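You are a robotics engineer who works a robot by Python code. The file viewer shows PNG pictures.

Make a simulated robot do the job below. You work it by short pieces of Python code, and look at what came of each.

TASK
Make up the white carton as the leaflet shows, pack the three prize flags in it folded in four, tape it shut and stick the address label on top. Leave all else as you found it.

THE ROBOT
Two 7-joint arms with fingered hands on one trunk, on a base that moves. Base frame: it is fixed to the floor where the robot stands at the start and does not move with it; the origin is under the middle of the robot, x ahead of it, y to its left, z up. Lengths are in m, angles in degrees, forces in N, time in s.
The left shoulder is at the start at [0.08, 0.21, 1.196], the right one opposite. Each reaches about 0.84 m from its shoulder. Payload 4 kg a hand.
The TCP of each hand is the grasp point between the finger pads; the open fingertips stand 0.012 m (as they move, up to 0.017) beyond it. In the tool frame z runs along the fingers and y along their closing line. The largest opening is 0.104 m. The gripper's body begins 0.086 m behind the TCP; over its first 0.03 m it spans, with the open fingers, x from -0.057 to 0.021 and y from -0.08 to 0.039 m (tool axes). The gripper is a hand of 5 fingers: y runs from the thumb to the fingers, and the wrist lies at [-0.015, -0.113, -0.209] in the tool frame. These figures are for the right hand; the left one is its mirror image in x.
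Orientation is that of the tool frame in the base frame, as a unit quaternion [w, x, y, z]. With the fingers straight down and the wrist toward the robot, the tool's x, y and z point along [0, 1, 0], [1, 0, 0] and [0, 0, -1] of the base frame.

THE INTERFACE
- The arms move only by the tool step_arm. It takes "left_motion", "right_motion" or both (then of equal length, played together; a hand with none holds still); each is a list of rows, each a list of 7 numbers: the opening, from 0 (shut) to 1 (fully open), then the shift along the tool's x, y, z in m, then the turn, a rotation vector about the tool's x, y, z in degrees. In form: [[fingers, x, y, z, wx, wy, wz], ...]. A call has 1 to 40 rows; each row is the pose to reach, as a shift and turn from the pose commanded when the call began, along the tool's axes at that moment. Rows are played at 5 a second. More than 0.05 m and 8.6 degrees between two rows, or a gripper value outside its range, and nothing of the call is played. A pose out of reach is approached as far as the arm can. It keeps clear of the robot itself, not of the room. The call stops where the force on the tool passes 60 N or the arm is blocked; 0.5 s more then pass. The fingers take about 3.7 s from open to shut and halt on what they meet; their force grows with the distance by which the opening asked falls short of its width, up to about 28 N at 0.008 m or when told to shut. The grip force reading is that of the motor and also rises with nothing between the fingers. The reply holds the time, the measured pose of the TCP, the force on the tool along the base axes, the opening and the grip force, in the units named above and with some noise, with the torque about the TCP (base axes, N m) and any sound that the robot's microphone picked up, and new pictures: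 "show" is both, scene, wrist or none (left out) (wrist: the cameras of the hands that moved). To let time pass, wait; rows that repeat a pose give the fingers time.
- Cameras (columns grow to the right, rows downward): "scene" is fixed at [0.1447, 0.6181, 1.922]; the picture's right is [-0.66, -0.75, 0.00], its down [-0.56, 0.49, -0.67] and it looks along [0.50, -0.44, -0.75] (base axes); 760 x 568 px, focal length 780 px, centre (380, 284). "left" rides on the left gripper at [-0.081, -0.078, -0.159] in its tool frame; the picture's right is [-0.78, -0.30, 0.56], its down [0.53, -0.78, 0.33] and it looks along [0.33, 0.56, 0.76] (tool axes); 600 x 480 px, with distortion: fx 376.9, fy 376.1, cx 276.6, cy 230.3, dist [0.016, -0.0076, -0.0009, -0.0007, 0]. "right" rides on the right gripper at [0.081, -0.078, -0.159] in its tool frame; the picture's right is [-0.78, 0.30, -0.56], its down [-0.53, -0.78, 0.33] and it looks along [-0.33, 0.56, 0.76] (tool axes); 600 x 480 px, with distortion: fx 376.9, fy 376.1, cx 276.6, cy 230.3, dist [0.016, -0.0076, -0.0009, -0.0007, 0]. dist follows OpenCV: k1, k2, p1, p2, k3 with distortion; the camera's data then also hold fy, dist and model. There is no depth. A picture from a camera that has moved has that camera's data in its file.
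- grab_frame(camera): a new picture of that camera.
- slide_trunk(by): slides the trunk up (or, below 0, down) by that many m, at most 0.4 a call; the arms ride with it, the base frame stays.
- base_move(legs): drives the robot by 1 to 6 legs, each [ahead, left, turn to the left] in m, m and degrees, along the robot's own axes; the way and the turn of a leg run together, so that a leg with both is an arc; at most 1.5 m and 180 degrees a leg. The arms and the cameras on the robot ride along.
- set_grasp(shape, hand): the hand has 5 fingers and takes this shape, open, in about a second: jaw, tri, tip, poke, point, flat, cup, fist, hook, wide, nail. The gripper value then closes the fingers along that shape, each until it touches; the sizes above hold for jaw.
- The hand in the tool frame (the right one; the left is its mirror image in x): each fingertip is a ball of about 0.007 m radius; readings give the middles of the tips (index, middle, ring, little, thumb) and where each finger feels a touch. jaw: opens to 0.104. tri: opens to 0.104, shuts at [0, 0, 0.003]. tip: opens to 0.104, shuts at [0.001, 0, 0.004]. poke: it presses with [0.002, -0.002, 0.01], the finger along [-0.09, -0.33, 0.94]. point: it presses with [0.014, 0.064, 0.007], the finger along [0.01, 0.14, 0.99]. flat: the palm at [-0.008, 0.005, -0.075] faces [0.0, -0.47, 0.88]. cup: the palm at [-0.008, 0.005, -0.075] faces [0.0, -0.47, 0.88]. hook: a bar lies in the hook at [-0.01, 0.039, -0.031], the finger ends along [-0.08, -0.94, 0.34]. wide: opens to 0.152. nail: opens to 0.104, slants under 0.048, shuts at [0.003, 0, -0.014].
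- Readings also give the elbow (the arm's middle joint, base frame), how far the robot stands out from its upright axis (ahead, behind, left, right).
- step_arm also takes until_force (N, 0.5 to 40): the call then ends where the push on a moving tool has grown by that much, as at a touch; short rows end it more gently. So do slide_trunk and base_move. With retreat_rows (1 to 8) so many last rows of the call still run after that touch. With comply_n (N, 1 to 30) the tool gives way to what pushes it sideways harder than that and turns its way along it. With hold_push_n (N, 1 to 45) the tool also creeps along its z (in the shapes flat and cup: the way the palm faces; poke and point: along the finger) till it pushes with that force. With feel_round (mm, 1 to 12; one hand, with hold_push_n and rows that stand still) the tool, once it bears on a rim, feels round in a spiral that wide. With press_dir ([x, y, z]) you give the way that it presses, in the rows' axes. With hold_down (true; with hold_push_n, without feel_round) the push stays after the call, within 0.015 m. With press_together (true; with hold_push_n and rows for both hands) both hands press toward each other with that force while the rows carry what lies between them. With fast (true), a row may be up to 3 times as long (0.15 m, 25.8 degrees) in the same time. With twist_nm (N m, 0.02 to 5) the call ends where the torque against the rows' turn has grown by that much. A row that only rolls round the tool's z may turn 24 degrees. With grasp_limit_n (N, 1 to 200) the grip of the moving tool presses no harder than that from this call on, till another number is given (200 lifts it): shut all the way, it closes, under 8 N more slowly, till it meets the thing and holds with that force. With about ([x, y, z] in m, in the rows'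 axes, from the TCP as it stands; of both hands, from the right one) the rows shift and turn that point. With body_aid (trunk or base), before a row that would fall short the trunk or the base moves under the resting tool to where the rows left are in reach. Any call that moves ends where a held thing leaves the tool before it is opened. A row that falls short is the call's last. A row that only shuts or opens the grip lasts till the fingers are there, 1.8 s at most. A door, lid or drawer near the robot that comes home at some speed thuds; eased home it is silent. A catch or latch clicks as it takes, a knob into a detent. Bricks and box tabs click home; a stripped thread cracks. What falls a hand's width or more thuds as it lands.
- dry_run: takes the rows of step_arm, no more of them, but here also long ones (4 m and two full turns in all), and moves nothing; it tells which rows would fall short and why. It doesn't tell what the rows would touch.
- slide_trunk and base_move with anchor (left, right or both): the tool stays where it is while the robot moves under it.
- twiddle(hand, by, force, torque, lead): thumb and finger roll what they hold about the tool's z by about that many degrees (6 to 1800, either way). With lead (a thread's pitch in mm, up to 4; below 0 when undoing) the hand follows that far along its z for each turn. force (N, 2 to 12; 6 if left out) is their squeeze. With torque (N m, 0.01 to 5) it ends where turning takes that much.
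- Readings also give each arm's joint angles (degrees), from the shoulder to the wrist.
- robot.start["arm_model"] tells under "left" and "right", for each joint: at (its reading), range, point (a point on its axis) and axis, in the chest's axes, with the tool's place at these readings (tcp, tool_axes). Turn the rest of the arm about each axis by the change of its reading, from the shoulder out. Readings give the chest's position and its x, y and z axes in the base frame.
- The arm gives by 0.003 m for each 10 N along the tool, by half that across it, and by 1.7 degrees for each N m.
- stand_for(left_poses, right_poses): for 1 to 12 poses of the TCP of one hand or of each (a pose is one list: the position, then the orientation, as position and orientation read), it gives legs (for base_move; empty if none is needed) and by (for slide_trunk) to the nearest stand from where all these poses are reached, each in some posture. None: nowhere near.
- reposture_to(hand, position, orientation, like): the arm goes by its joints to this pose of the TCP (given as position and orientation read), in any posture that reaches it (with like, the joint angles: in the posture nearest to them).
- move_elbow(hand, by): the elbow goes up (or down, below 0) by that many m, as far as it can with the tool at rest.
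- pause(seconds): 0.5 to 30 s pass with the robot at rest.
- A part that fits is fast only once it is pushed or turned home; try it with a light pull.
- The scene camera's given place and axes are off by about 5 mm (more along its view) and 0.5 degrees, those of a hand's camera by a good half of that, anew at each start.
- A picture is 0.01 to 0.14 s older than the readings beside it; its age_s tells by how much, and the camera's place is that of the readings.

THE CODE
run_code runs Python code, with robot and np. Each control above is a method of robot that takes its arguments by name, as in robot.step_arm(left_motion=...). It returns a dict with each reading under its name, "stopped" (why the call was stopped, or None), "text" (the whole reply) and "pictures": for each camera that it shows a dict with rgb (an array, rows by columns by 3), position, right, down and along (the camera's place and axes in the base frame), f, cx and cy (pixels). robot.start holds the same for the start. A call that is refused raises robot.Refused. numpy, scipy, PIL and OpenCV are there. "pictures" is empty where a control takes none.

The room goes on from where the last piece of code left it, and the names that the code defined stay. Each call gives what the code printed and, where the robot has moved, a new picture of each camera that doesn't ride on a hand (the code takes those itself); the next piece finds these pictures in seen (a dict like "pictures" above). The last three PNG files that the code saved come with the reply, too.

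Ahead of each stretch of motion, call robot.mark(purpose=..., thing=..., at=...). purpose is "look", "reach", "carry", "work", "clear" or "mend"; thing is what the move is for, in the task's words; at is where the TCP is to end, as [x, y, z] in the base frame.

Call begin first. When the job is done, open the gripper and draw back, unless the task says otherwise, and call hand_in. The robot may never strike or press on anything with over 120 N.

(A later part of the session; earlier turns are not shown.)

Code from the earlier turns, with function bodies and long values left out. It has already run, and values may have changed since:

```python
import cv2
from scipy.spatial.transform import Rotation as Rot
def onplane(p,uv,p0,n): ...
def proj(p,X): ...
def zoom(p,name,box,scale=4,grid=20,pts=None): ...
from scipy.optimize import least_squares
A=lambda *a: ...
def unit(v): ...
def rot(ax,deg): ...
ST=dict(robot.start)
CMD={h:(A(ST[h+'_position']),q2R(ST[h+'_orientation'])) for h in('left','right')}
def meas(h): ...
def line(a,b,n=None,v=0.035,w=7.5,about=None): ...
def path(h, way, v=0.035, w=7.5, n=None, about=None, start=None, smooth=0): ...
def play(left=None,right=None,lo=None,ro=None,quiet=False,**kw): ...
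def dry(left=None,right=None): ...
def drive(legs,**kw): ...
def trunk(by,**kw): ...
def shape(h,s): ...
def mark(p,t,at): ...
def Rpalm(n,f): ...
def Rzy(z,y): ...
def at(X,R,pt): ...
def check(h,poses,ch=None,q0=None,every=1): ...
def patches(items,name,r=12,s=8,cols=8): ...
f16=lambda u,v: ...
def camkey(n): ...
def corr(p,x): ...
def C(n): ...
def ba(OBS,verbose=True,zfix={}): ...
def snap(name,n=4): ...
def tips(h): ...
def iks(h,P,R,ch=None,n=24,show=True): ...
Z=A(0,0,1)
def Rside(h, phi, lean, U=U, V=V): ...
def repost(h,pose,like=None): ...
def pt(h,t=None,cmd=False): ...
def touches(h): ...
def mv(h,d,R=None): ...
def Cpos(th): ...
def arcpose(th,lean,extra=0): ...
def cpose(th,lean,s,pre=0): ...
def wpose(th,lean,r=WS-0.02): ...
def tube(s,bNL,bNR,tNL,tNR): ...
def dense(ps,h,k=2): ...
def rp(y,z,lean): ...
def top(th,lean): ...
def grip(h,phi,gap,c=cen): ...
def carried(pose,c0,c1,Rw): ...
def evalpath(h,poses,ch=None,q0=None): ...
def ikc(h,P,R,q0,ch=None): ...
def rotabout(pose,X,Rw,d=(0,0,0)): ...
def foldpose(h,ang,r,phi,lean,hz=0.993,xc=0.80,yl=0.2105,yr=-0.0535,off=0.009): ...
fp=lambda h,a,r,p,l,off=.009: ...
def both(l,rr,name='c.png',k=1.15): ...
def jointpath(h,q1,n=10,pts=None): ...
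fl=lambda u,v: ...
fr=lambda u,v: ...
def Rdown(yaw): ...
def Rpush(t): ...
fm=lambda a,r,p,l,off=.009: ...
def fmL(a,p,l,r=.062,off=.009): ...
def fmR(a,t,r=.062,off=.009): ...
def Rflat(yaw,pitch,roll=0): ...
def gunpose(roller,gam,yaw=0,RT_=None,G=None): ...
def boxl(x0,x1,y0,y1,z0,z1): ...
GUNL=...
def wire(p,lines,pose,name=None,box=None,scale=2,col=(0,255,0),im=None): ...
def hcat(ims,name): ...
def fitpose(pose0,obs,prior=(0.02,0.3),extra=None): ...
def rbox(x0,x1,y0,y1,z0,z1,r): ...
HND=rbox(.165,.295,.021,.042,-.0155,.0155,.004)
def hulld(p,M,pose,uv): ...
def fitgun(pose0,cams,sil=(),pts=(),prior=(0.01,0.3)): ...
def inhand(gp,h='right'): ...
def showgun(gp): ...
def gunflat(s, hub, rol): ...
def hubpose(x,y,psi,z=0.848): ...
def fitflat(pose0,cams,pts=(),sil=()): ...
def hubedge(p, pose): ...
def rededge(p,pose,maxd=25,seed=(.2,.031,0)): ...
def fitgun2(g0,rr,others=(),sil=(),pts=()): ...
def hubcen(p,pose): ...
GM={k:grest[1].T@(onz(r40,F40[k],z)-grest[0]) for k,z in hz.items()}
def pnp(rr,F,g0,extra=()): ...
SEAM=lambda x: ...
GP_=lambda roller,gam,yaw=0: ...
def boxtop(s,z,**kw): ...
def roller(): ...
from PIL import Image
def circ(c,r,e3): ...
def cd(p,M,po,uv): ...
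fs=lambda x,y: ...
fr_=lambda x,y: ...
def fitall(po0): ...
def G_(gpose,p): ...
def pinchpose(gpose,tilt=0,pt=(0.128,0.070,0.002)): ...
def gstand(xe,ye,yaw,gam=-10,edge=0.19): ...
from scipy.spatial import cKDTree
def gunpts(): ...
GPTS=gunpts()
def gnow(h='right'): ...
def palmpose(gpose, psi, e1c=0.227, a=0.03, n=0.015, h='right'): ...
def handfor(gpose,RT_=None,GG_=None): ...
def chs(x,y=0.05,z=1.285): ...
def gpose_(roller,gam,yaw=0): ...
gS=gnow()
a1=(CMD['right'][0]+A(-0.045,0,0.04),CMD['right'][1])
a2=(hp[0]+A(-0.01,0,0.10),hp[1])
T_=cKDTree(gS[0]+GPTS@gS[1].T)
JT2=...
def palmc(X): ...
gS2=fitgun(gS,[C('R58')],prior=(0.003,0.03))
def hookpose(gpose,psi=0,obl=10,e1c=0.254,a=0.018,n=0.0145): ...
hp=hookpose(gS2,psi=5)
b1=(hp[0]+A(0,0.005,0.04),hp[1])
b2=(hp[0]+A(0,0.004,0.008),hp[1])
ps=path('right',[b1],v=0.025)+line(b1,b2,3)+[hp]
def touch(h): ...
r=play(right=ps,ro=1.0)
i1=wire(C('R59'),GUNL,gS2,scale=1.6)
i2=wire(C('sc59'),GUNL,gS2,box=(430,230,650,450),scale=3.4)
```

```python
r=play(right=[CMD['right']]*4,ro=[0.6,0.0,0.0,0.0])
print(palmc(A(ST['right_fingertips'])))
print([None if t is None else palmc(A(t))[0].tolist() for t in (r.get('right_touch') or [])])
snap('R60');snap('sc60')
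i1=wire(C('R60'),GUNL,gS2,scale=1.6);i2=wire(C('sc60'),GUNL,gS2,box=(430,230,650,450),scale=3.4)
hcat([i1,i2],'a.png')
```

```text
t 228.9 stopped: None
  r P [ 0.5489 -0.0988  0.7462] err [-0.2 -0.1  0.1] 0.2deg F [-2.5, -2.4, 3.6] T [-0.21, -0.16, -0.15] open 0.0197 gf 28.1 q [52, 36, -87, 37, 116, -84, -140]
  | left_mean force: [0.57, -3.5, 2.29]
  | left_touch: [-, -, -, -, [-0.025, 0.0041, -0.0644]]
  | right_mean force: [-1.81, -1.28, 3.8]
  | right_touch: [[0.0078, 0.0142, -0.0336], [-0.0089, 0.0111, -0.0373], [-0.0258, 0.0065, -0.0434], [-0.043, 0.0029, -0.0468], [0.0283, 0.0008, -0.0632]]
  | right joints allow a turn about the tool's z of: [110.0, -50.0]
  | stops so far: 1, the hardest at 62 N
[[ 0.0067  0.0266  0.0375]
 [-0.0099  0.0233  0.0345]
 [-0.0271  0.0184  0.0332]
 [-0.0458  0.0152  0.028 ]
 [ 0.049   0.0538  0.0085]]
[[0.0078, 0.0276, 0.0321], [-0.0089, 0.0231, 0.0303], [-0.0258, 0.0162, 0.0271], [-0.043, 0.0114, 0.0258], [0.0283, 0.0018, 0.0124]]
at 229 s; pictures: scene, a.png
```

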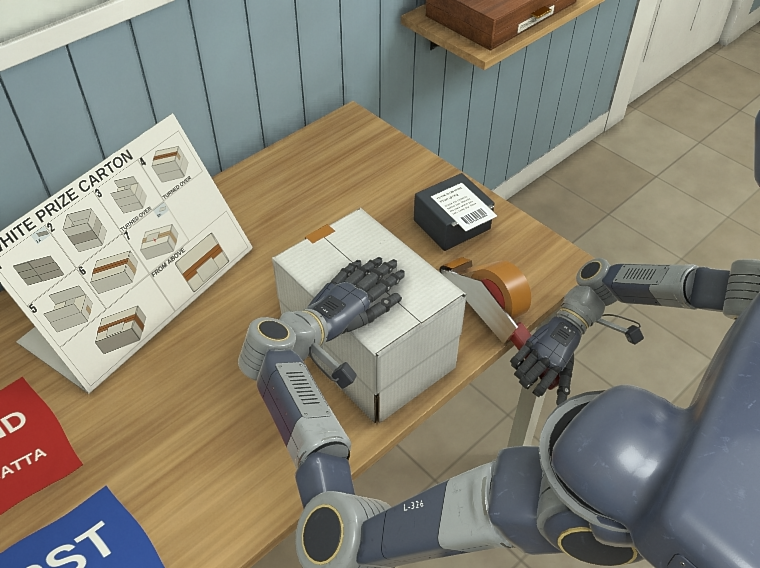

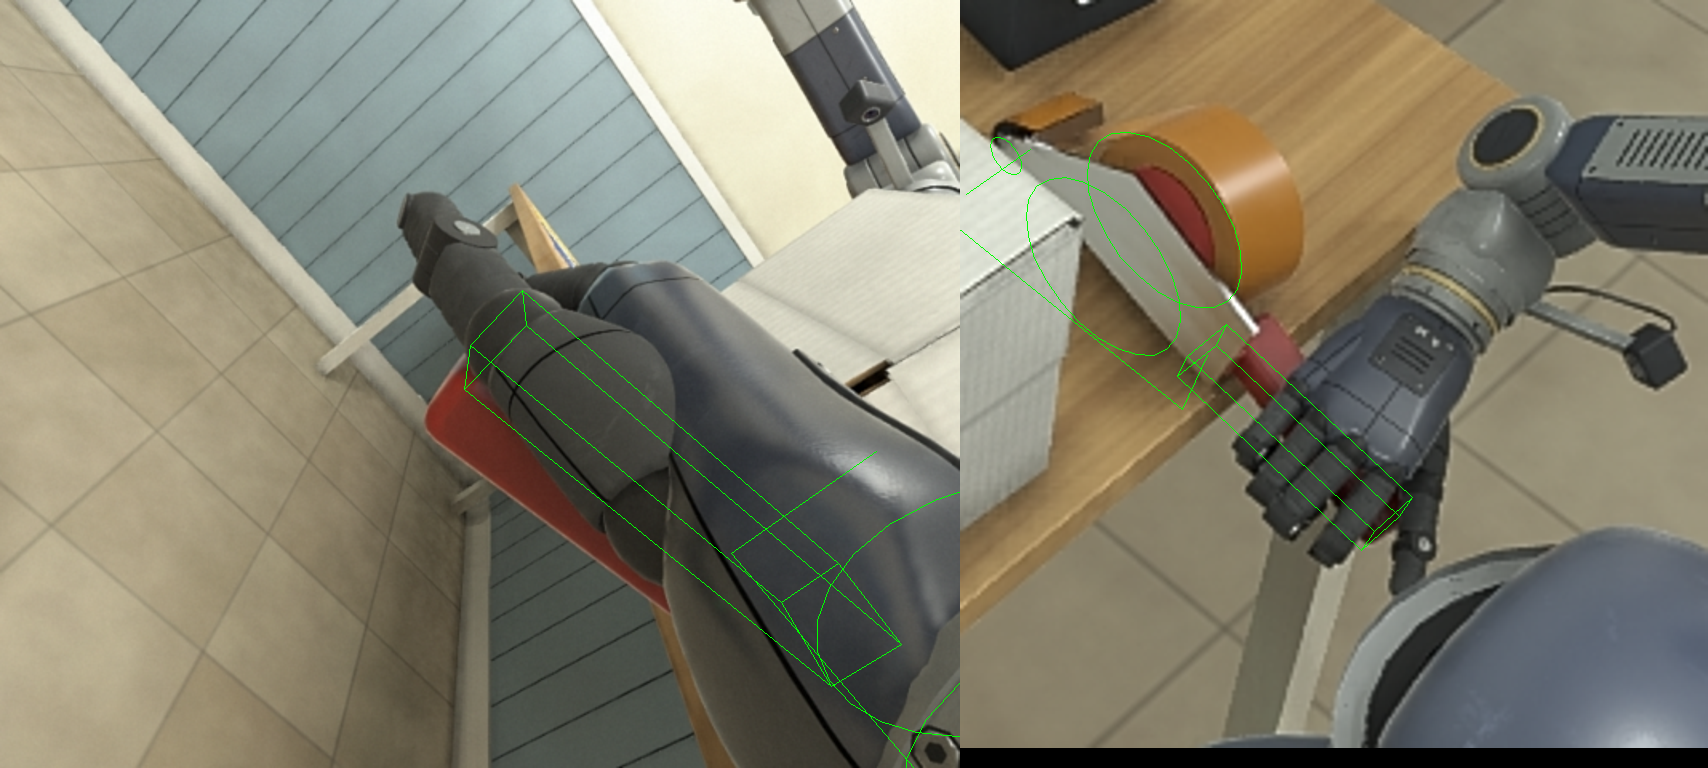

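```python
zoom(C('sc60'),'a.png',(430,240,570,380),7,10)
zoom(C('R60'),'b.png',(240,190,450,400),4,20)
```

```text
at 229 s; pictures: a.png, b.png
```

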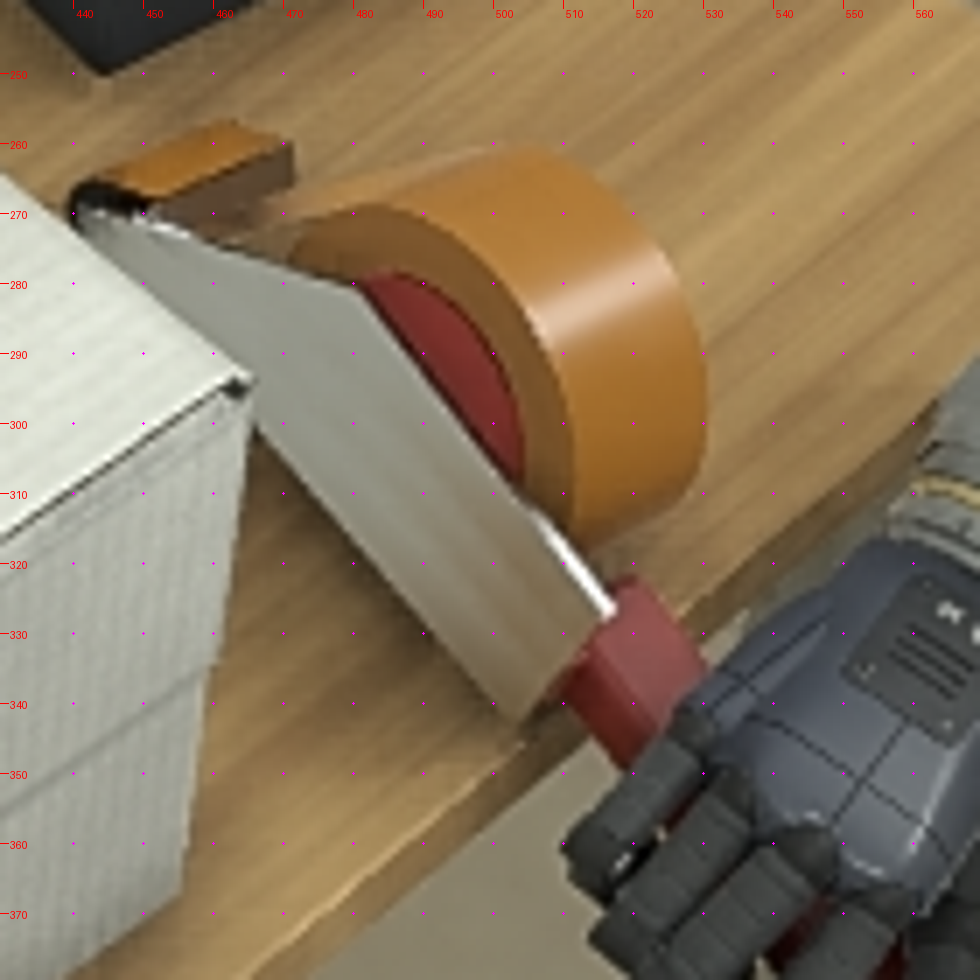

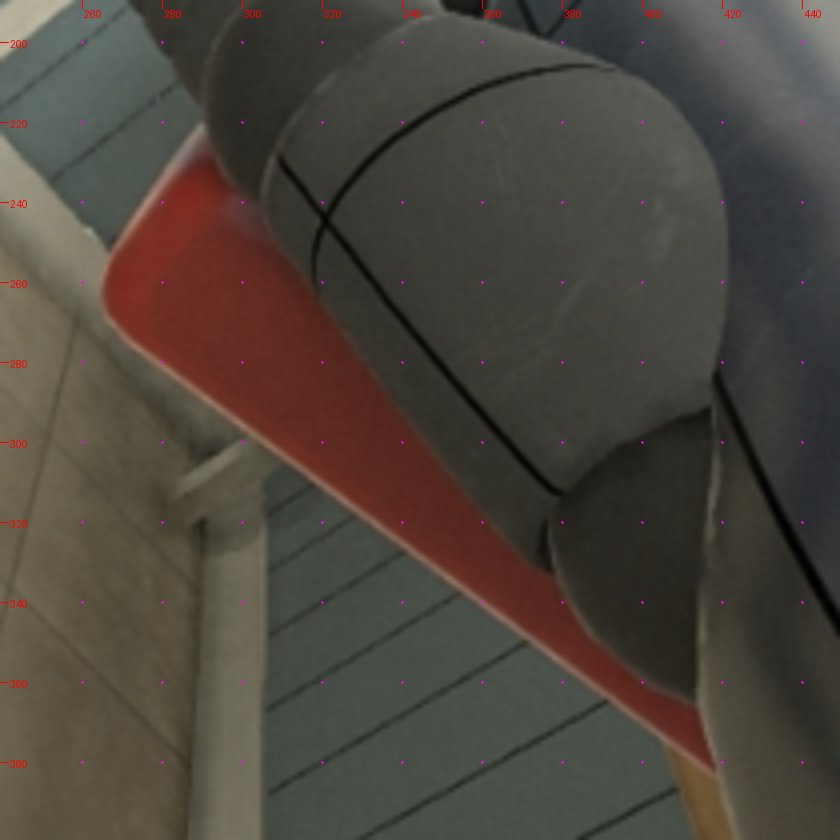

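```python
def fitg(po0,face=(),back=(),pts=(),hnd=(),hub=(),prior=(0.03,0.5),extra=None):
    # face/back: (pic,uvs) on the roll's plate-side / far-side circle; pts: (pic,uv,model point); hnd: (pic,uvs) on the handle's outline
    def P(x): return po0[0]+x[:3]+(np.eye(3)-Rot.from_rotvec(x[3:6]).as_matrix())@po0[1]@A(.15,.04,0),Rot.from_rotvec(x[3:6]).as_matrix()@po0[1]
    def f(x):
        po=P(x);res=[]
        w=lambda p: 1 if p['rgb'].shape[1]==760 else 0.35
        for p,uv in face: res+=list(w(p)*cd(p,circ((.104,.06),.054,.024),po,uv))
        for p,uv in back: res+=list(w(p)*cd(p,circ((.104,.06),.054,-.024),po,uv))
        for p,uv,Xm in pts: res+=list(w(p)*(proj(p,G_(po,Xm))[0]-uv))
        for p,uv in hnd: res+=list(w(p)*hulld(p,HND,po,np.array(uv,float)))
        if extra: res+=list(extra(po))
        return np.r_[res,x[:3]/prior[0],x[3:]/prior[1]]
    s_=least_squares(f,np.zeros(6),x_scale=0.01,loss='soft_l1');print('res',s_.fun[:-6].round(1));return P(s_.x)
f7=lambda x,y:(430+x/7-.5,240+y/7-.5);f4=lambda x,y:(240+x/4-.5,190+y/4-.5)
S_=C('sc60');R_=C('R60')
g3=fitg(gS2,face=[(S_,[f7(*q) for q in[(290,250),(330,213),(380,205),(460,240),(530,320),(572,420),(575,490)]])],
  back=[(S_,[f7(*q) for q in[(540,148),(610,195),(675,280),(707,380),(700,470)]])],
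  pts=[(S_,f7(612,612),GM['a']),(S_,f7(515,722),GM['b']),(S_,f7(293,145),GM['blade1'])],
  hnd=[(R_,[f4(*q) for q in[(200,128),(140,210),(103,290),(200,395),(450,578),(700,760)]])])
print(g3)
RT,GG=inhand(g3)
def inpalm(gpose):
    P,R=meas('right')
    for e1 in(0.0,0.2,0.254,0.293): print(e1,palmc(R.T@(G_(gpose,(e1,0.0315,0))-P)))
    print('e2 in palm',palmc(R.T@gpose[1][:,1]+A(0,0.005,-0.075)))
    print('tips in gun',((tips('right')-gpose[0])@gpose[1]).round(4).tolist())
inpalm(g3);print('lowest',(g3[0]+GPTS@g3[1].T)[:,2].min(),G_(g3,GM['b']))
i1=wire(R_,GUNL,g3,scale=1.6);i2=wire(S_,GUNL,g3,box=(430,230,650,450),scale=3.4)
hcat([i1,i2],'a.png')
```

```text
res [ 2.   1.5  0.8  0.  -0.2  0.1 -0.2  1.7  0.4  0.2  0.2  0.1 -0.1 -0.1  0.5 -0.5  0.9  0.3 17.   8.4  3.5 -3.2 -2.3 -1.4]
(array([ 0.8169, -0.1704,  0.7999]), array([[-0.9613, -0.2616,  0.0861],
       [ 0.1321, -0.1637,  0.9776],
       [-0.2416,  0.9512,  0.1919]]))
0.0 [[-0.2497 -0.0946  0.0218]]
0.2 [[-0.0612 -0.0303  0.0397]]
0.254 [[-0.0103 -0.013   0.0445]]
0.293 [[ 0.0264 -0.0004  0.048 ]]
e2 in palm [[ 0.1072 -0.0373 -0.9912]]
tips in gun [[0.2822, 0.0389, 0.0326], [0.2652, 0.0402, 0.0349], [0.2473, 0.0398, 0.0359], [0.2282, 0.0431, 0.0391], [0.3283, 0.0713, 0.0471]]
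lowest 0.7456663690670903 [ 0.6435 -0.1244  0.7788]
at 229 s; pictures: a.png
```

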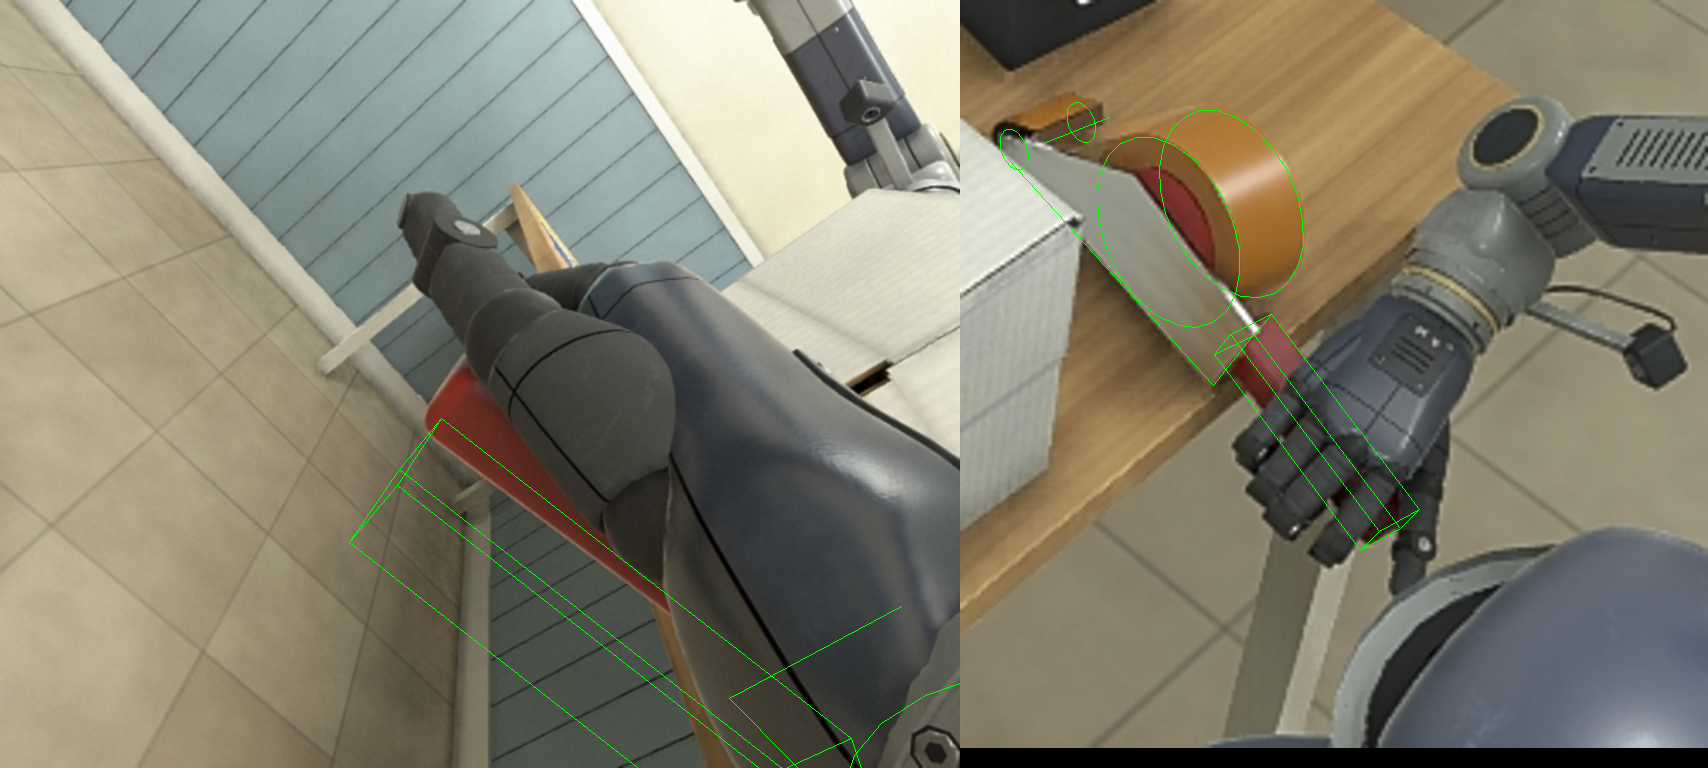

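```python
def sdh(q,rr=0.004):
    d=np.abs(q-A(0.229,0.0315,0))-(A(0.064,0.0105,0.0155)-rr)
    return np.linalg.norm(np.maximum(d,0),axis=1)+np.minimum(d.max(1),0)-rr
def tcon(h='right'):
    P,R=meas(h);T=P+A([t for t in r[h+'_touch'] if t is not None])@R.T
    return lambda po: sdh((T-po[0])@po[1])/0.002
ray=unit(S_['position']-g3[0]);g0=(g3[0]+ray*0.035,g3[1])
fa=dict(face=[(S_,[f7(*q) for q in[(330,213),(380,205),(460,240),(530,320),(572,420),(575,490)]])],
  back=[(S_,[f7(*q) for q in[(540,148),(610,195),(675,280),(707,380),(700,470)]])],
  pts=[(S_,f7(612,612),GM['a']),(S_,f7(515,722),GM['b']),(S_,f7(293,145),GM['blade1'])],
  hnd=[(R_,[f4(*q) for q in[(200,128),(140,210),(103,290),(200,395),(450,578),(700,760)]])])
g3=fitg(g0,extra=tcon(),**fa)
print(g3)
RT,GG=inhand(g3)
inpalm(g3);print('lowest',(g3[0]+GPTS@g3[1].T)[:,2].min(),G_(g3,GM['b']))
P,R=meas('right');print('touch in gun',((P+A(r['right_touch'])@R.T-g3[0])@g3[1]).round(4))
i1=wire(R_,GUNL,g3,scale=1.6);i2=wire(S_,GUNL,g3,box=(430,230,650,450),scale=3.4)
hcat([i1,i2],'a.png')
```

```text
res [-0.  -0.3 -0.3 -0.1  0.5  0.3  0.5 -0.3 -0.1  0.2  0.4 -0.3 -0.3  0.2 -0.3 -0.4 -0.8 -0.7 -0.9 -0.4  1.1  0.2 -0.8  0.3  0.6 -0.2  0.3  1.7]
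(array([ 0.8071, -0.1539,  0.8222]), array([[-0.9629, -0.2565,  0.0835],
       [ 0.1281, -0.1625,  0.9784],
       [-0.2374,  0.9528,  0.1893]]))
0.0 [[-0.248  -0.0749  0.0001]]
0.2 [[-0.0592 -0.0113  0.017 ]]
0.254 [[-0.0082  0.0059  0.0216]]
0.293 [[0.0286 0.0183 0.0249]]
e2 in palm [[ 0.1018 -0.0371 -0.9918]]
tips in gun [[0.276, 0.0164, 0.0139], [0.2591, 0.0178, 0.0162], [0.2412, 0.0175, 0.017], [0.222, 0.021, 0.0202], [0.3222, 0.0486, 0.0284]]
lowest 0.7692752021955059 [ 0.6335 -0.1085  0.8018]
touch in gun [[ 0.2769  0.0219  0.0148]
 [ 0.2596  0.0221  0.0159]
 [ 0.2412  0.0239  0.0149]
 [ 0.2233  0.0236  0.0159]
 [ 0.2864  0.0446 -0.0147]]
at 229 s; pictures: a.png
```

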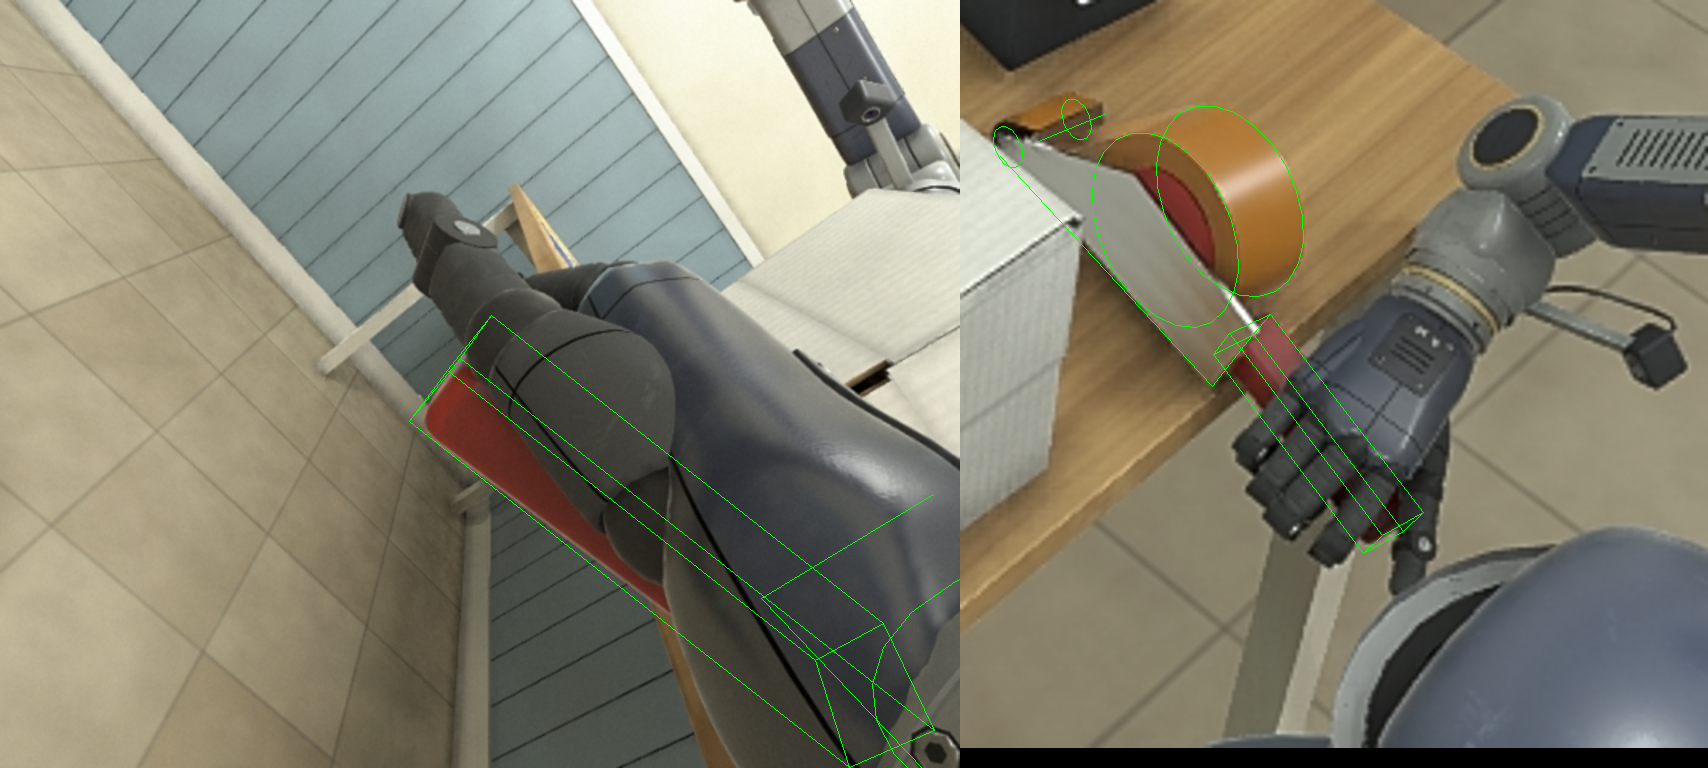

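```python
mark('carry','tape gun',CMD['right'][0]+A(0,0,0.015))
up=mv('right',(0,0,0.015))
r=play(right=line(CMD['right'],up,3)+[up]*2,ro=0)
print(palmc(A(ST['right_fingertips'])))
snap('R61');snap('sc61')
i1=wire(C('R61'),GUNL,gnow(),scale=1.6);i2=wire(C('sc61'),GUNL,gnow(),box=(430,230,650,450),scale=3.4)
hcat([i1,i2],'a.png')
```

```text
t 230.4 stopped: None
  r P [ 0.5486 -0.0984  0.7615] err [-0.5  0.3  0.4] 0.5deg F [0.7, -0.6, 1.0] T [-0.07, 0.01, 0.14] open 0.0116 gf 28.3 q [56, 36, -88, 42, 115, -84, -137]
  | left_mean force: [0.31, -3.44, 2.37]
  | left_touch: [-, -, -, -, [-0.0241, 0.0039, -0.0655]]
  | right_mean force: [0.57, -0.84, 1.05]
  | right_touch: [[0.0089, 0.0032, -0.0404], [-0.0063, -0.004, -0.0461], -, -, [0.0308, 0.0152, -0.0598]]
  | right joints allow a turn about the tool's z of: [110.0, -50.0]
  | stops so far: 1, the hardest at 62 N
[[ 0.0074  0.0169  0.0344]
 [-0.0101  0.0128  0.0295]
 [-0.0272  0.007   0.0243]
 [-0.0442  0.0095  0.0261]
 [ 0.0529  0.0526  0.0089]]
at 230 s; pictures: scene, a.png
```

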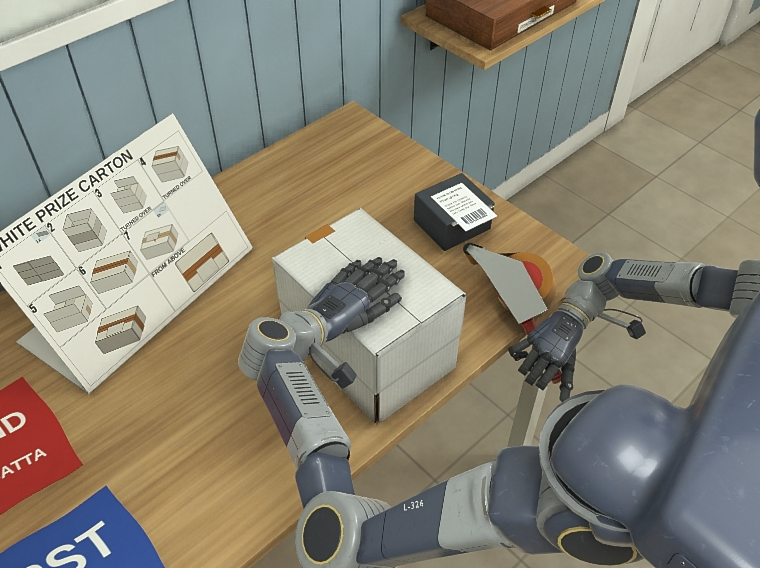

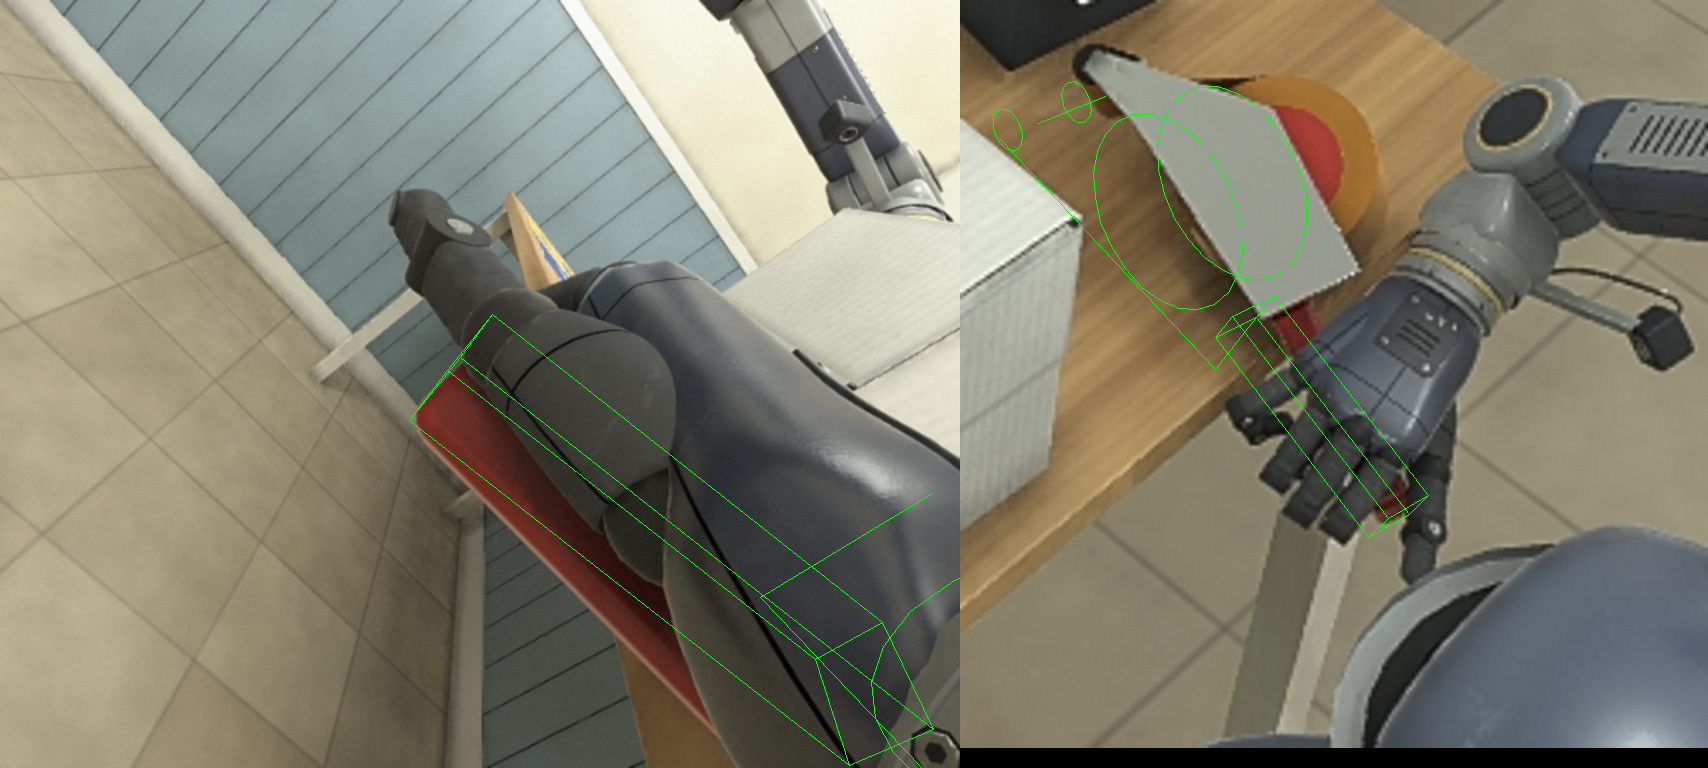

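```python
snap('sc62');snap('R62')
zoom(C('sc62'),'a.png',(440,220,590,380),6,10)
zoom(C('R62'),'b.png',(240,190,480,480),3,20)
```

```text
at 230 s; pictures: a.png, b.png
```

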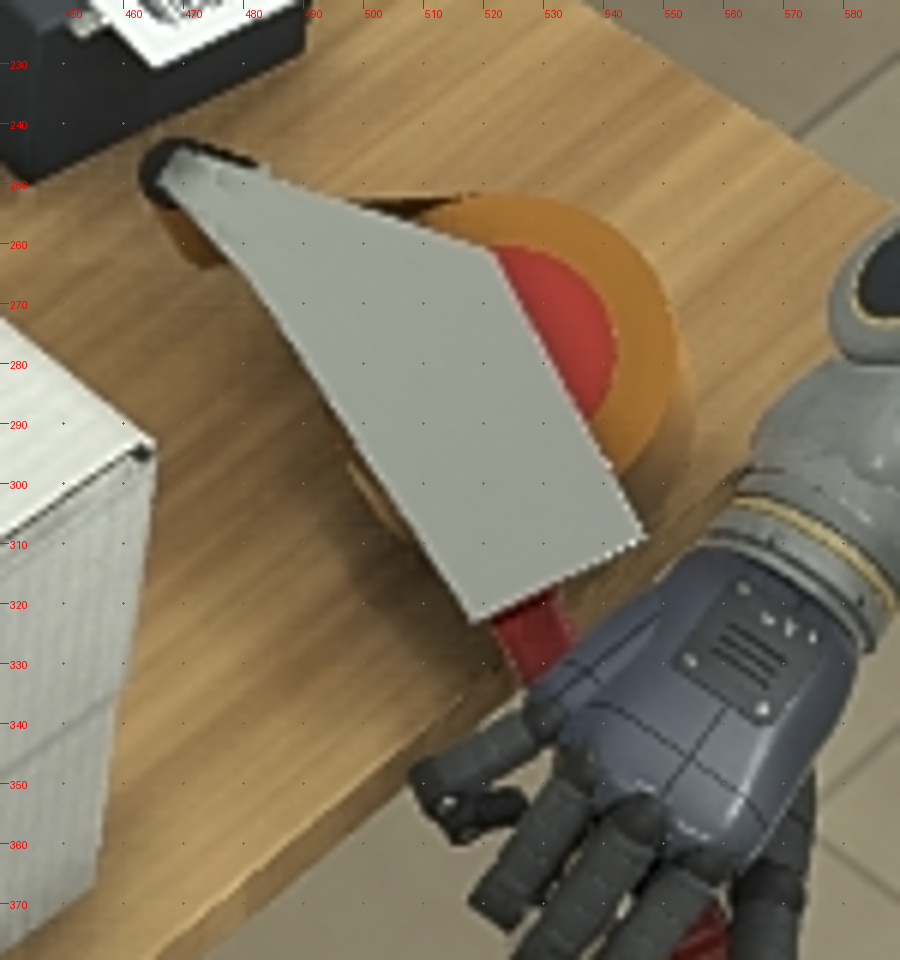

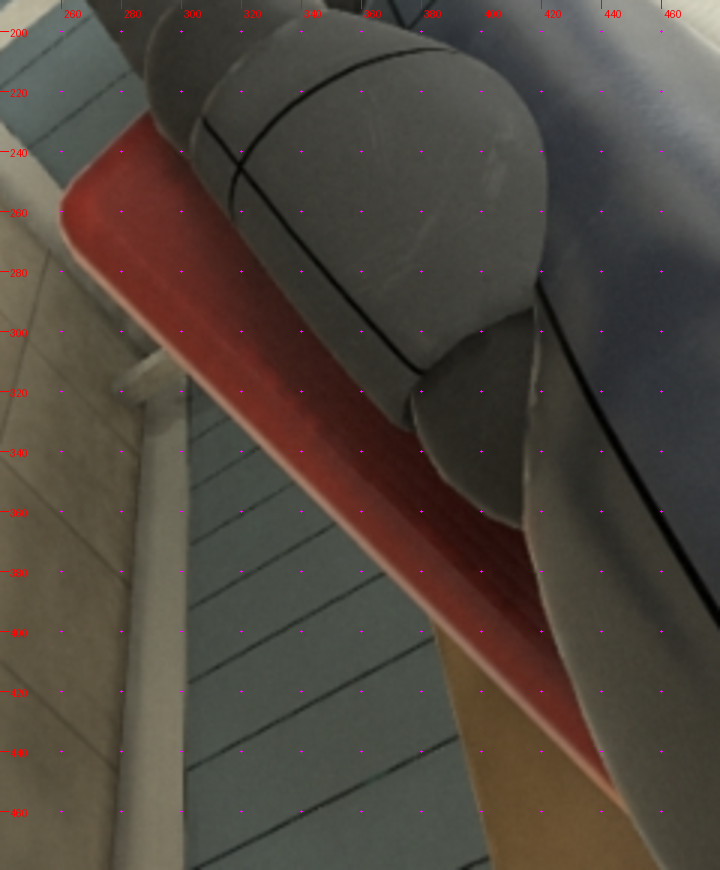

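```python
f6=lambda x,y:(440+x/6-.5,220+y/6-.5);f3=lambda x,y:(240+x/3-.5,190+y/3-.5)
S_=C('sc62');R_=C('R62')
Rg=rot(Z,-10)@rot(g3[1][:,0],-60)@g3[1]
if Rg[2,2]<0.5: Rg=rot(Z,-10)@rot(g3[1][:,0],60)@g3[1]
g0=(A(0.55,-0.09,0.80)-Rg@A(0.29,0.0315,0),Rg)
g4=fitg(g0,face=[(S_,[f6(*q) for q in[(470,197),(540,198),(620,240),(672,315),(678,390),(640,458)]])],
  back=[(S_,[f6(*q) for q in[(695,430),(675,500),(370,505),(405,540)]])],
  pts=[(S_,f6(645,538),GM['a']+A(0,0,.003)),(S_,f6(472,622),GM['b']+A(0,0,.003)),(S_,f6(178,178),A(0,0,0.028))],
  hnd=[(R_,[f3(*q) for q in[(145,115),(90,165),(60,215),(100,290),(350,540),(610,795)]])],extra=tcon())
print(g4)
inpalm(g4);X=g4[0]+GPTS@g4[1].T;print('lowest on table',X[X[:,0]>0.632][:,2].min(),'hub',G_(g4,(.104,.06,0)),'com',G_(g4,(.13,.045,0)),'butt',G_(g4,(.293,.0315,0)))
i1=wire(R_,GUNL,g4,scale=1.6);i2=wire(S_,GUNL,g4,box=(430,210,650,430),scale=3.4)
hcat([i1,i2],'a.png')
for q in[(495,252),(265,168)]:
    X=onplane(S_,f6(*q),G_(g4,(0,0,0.029)),g4[1][:,2]);print('plate corner',(X-g4[0])@g4[1])
```

```text
res [ 0.4 -0.  -1.  -0.3  0.8  0.4 -0.2  0.9  0.1 -0.4 -0.1 -0.2  0.4 -0.4 -0.3 -0.5 -0.8 -0.6 -0.5  0.9  0.2 -0.8 -0.1 -0.1  1.9]
(array([ 0.801 , -0.1958,  0.8369]), array([[-0.9236, -0.3829, -0.0162],
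       [ 0.3372, -0.832 ,  0.4404],
       [-0.1821,  0.4013,  0.8976]]))
0.0 [[-0.2216 -0.1365  0.0089]]
0.2 [[-0.0514 -0.0323  0.021 ]]
0.254 [[-0.0055 -0.0042  0.0242]]
0.293 [[0.0277 0.0161 0.0266]]
e2 in palm [[ 0.4648 -0.6921 -0.5488]]
tips in gun [[0.2766, 0.0172, -0.0011], [0.2593, 0.0146, 0.0052], [0.2414, 0.0136, 0.0108], [0.2284, 0.0029, 0.0148], [0.3325, 0.0276, 0.0267]]
lowest on table 0.7968791947719464 hub [ 0.6819 -0.2106  0.8421] com [ 0.6637 -0.1894  0.8313] butt [ 0.5183 -0.1232  0.7962]
Traceback (most recent call last):
  File "code117", line 16, in <module>
    X=onplane(S_,f6(*q),G_(g4,(0,0,0.029)),g4[1][:,2]);print('plate corner',(X-g4[0])@g4[1])
  File "code2", line 17, in onplane
    o,d=ray(p,uv); n=np.array(n,float); return o+d*np.dot(np.array(p0)-o,n)/np.dot(d,n)
        ~~~^^^^^^
TypeError: 'numpy.ndarray' object is not callable
at 230 s; pictures: a.png
```

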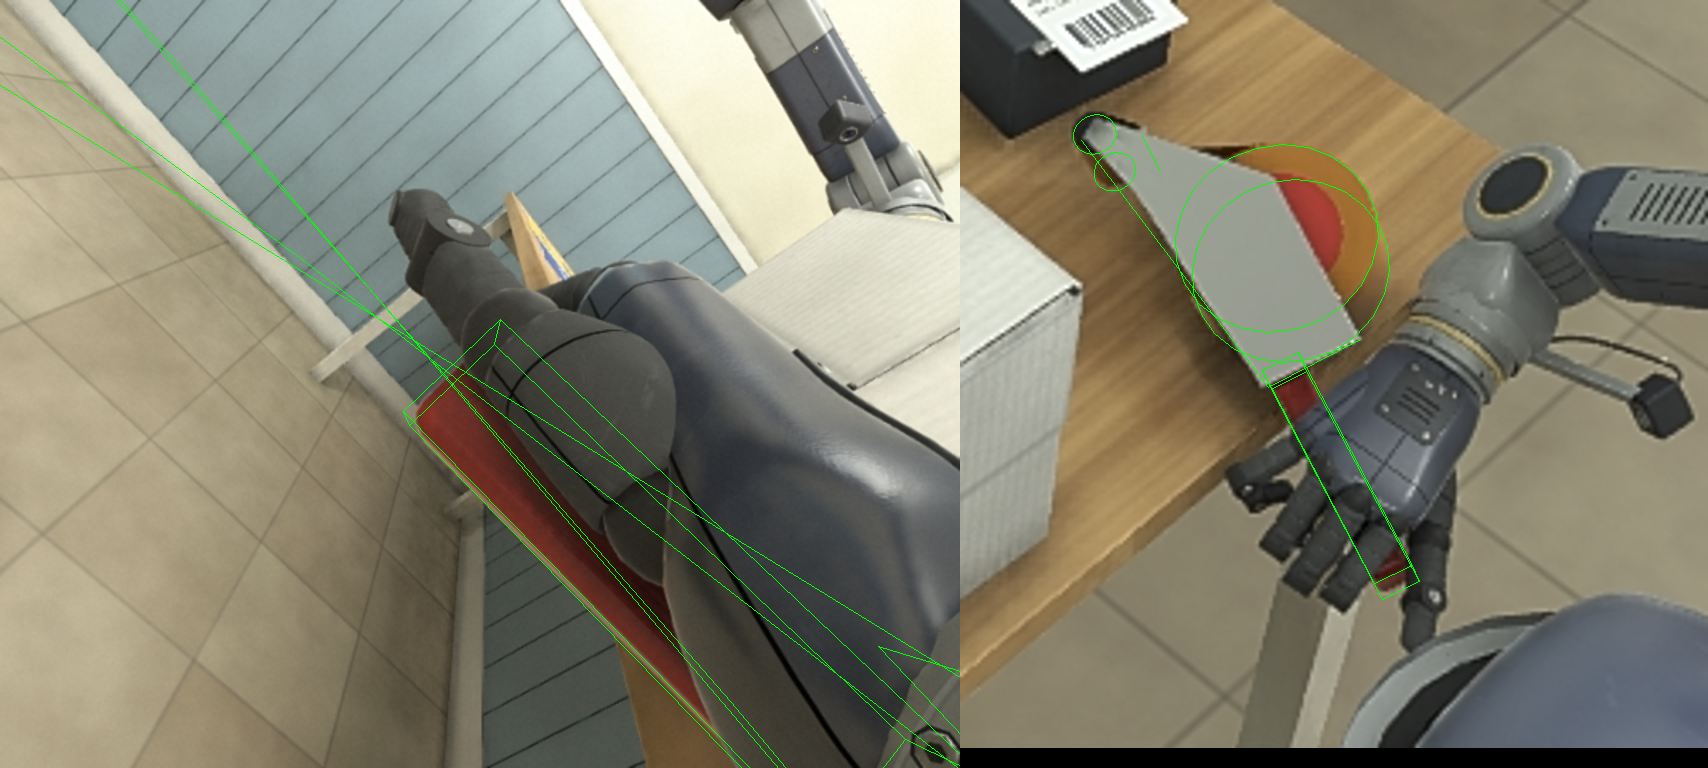

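```python
def ray(p,uv):
    K=A([[p['f'],0,p['cx']],[0,p.get('fy',p['f']),p['cy']],[0,0,1.]])
    D=A(p['dist']) if p.get('dist') is not None else np.zeros(5)
    x,y=cv2.undistortPoints(A([[list(uv)]],dtype=float) if False else np.array([[list(uv)]],float),K,D)[0,0]
    return A(p['position']),unit(A(p['along'])+x*A(p['right'])+y*A(p['down']))
for p in(S_,R_):
    o,d=ray(p,(100,120));print(proj(p,o+0.5*d))
for q in[(495,252),(265,168)]:
    X=onplane(S_,f6(*q),G_(g4,(0,0,0.029)),g4[1][:,2]);print('plate corner',(X-g4[0])@g4[1])
def sdpose(gpose,beta=14,e1t=0.212,dx=0.0):
    e1,e2,e3=gpose[1].T;s,c=np.sin(np.radians(beta)),np.cos(np.radians(beta))
    R=Rzy(-c*e1-s*e2,-s*e1+c*e2)
    return G_(gpose,(e1t,0.0315,dx)),R
def gflat(hub,yaw,up=1):
    e1=rot(Z,yaw)@A(-1,0,0);e3=Z*up;Rg=np.stack([e1,np.cross(e3,e1),e3],1)
    return A(hub[0],hub[1],0.8275)-Rg@A(.104,.06,0),Rg
for yaw in(-20,10):
    gf_=gflat((0.68,-0.22),yaw);sp=sdpose(gf_);print('yaw',yaw,sp[0])
    for cz in(1.285,1.18):
        print(' cz',cz);iks('right',*sp,ch=chs(0.1735,z=cz))
```

```text
[[100. 120.]]
[[100. 120.]]
plate corner [0.0744 0.0748 0.029 ]
plate corner [0.0127 0.0253 0.029 ]
yaw -20 [ 0.5883 -0.1563  0.8275]
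 cz 1.285
r [  20.   30. -132.   56.  -21. -115. -122.] elbow [ 0.4  -0.23  1.03] margin 0
r [ -89.   -7.   35.   56.  -82.  -93. -140.] elbow [ 0.24 -0.21  0.99] margin 18
r [-37.  -5.  -6.  56.  87.  87.  40.] elbow [ 0.21 -0.19  0.99] margin 28
r [ -28.   -5.  -13.   56.  -94.  -86. -140.] elbow [ 0.21 -0.19  0.99] margin 29
r [-22.  -6. -18.  56.  84.  86.  40.] elbow [ 0.21 -0.18  0.99] margin 29
r [  -9.   -6.  -28.   56.  -98.  -84. -140.] elbow [ 0.2  -0.18  0.99] margin 31
r [ -7.  -6. -30.  56.  81.  84.  40.] elbow [ 0.2  -0.17  0.99] margin 31
r [  13.   -8.  -44.   56. -105.  -81. -139.] elbow [ 0.19 -0.16  0.99] margin 33
r [ 31. -12. -53.  56.  66.  77.  42.] elbow [ 0.18 -0.14  0.99] margin 38
r [ 49. -18. -55.  56.  50.  70.  46.] elbow [ 0.17 -0.09  1.  ] margin 45
r [ 72. -30. -47.  56.  15.  62.  61.] elbow [ 0.19 -0.01  1.03] margin 35
r [ 88. -38. -38.  56. -14.  62.  74.] elbow [0.23 0.04 1.06] margin 19
r [ -86.   41.  147.   56.  154.  -64. -101.] elbow [0.26 0.05 1.07] margin 0
 cz 1.18
r [ -88.  -17.   29.   84.  -78.  -99. -159.] elbow [ 0.24 -0.26  0.9 ] margin 13
r [-26. -15. -13.  84.  84.  83.  20.] elbow [ 0.17 -0.2   0.9 ] margin 32
r [ -11.  -16.  -22.   84. -100.  -79. -160.] elbow [ 0.15 -0.19  0.9 ] margin 12
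r [ -4. -17. -27.  84.  77.  77.  21.] elbow [ 0.15 -0.18  0.9 ] margin 38
r [   4.  -18.  -31.   84. -106.  -74. -158.] elbow [ 0.14 -0.16  0.9 ] margin 14
r [ 33. -27. -43.  84.  56.  61.  28.] elbow [ 0.12 -0.09  0.92] margin 39
r [ 62. -42. -42.  84.  19.  48.  49.] elbow [0.14 0.02 0.97] margin 24
r [ -95.   56.  147.   84.  155.  -49. -101.] elbow [0.22 0.1  1.03] margin 0
r [106. -65. -20.  85. 121. -63. -83.] elbow [0.32 0.11 1.07] margin 1
yaw 10 [ 0.5687 -0.2107  0.8275]
 cz 1.285
r [ -52.  -29.   18.   66. -121.  -60. -117.] elbow [ 0.15 -0.28  1.03] margin 37
r [-48. -28.  18.  66.  56.  58.  65.] elbow [ 0.14 -0.27  1.03] margin 38
r [-27. -25.  14.  66.  35.  51.  73.] elbow [ 0.12 -0.22  1.02] margin 41
r [ -26.  -25.   14.   66. -146.  -51. -106.] elbow [ 0.12 -0.22  1.02] margin 18
r [ -8. -24.  10.  66.  16.  48.  83.] elbow [ 0.11 -0.17  1.02] margin 42
r [ 30. -23.  -3.  66. -20.  48. 103.] elbow [ 0.13 -0.09  1.02] margin 43
r [ 53. -24.  -9.  66. -40.  53. 113.] elbow [ 0.16 -0.05  1.02] margin 42
r [ 61. -24. -12.  66. 133. -55. -64.] elbow [ 0.18 -0.04  1.02] margin 31
r [ 90. -28. -18.  66. 109. -66. -57.] elbow [ 0.25 -0.    1.03] margin 17
 cz 1.18
r [-60. -44.  18.  94.  79.  59.  45.] elbow [ 0.14 -0.35  0.98] margin 22
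r [-44. -41.  17.  94.  66.  49.  49.] elbow [ 0.1  -0.3   0.97] margin 25
r [ -33.  -39.   15.   94. -124.  -42. -126.] elbow [ 0.08 -0.26  0.96] margin 27
r [-27. -38.  14.  94.  50.  39.  57.] elbow [ 0.07 -0.25  0.95] margin 28
r [ -18.  -36.   12.   94. -141.  -35. -116.] elbow [ 0.07 -0.21  0.95] margin 23
r [-10. -36.  10.  94.  29.  33.  71.] elbow [ 0.06 -0.19  0.95] margin 30
r [ 22. -34.   0.  94. -18.  31. 106.] elbow [ 0.08 -0.09  0.94] margin 32
r [ 53. -35.  -9.  94. 126. -41. -50.] elbow [ 0.13 -0.01  0.95] margin 31
r [ 83. -39. -16.  94. 102. -58. -40.] elbow [0.22 0.04 0.96] margin 24
at 230 s; pictures: none, as the robot has not moved
```

```python
end=mv('right',(-0.02,0.0,0.11))
mark('mend','tape gun',end[0])
ps=[mv('right',(0,0,0.003)),mv('right',(0,0,0.006))]+[mv('right',(0,0.002,z)) for z in(0.012,0.02,0.03,0.045,0.065)]+[mv('right',(-0.008,0.002,0.088)),end]
r=play(right=ps,ro=[0.55,1.0]+[1.0]*7)
snap('R63');snap('sc63')
zoom(C('sc63'),'a.png',(440,220,600,400),5,10)
Image.fromarray(C('R63')['rgb']).resize((1200,960),Image.BICUBIC).save('b.png')
```

```text
t 232.9 stopped: None
  r P [ 0.5289 -0.0988  0.8713] err [-0.2 -0.1  0.2] 0.2deg F [1.0, -2.5, 0.4] T [0.09, 0.02, 0.06] open 0.04 gf 0.0 q [76, 40, -96, 74, 112, -84, -116]
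  | left_touch: [-, -, -, -, [-0.0253, 0.0035, -0.0648]]
  | right joints allow a turn about the tool's z of: [90.0, -90.0]
  | stops so far: 1, the hardest at 62 N
at 233 s; pictures: scene, a.png, b.png
```

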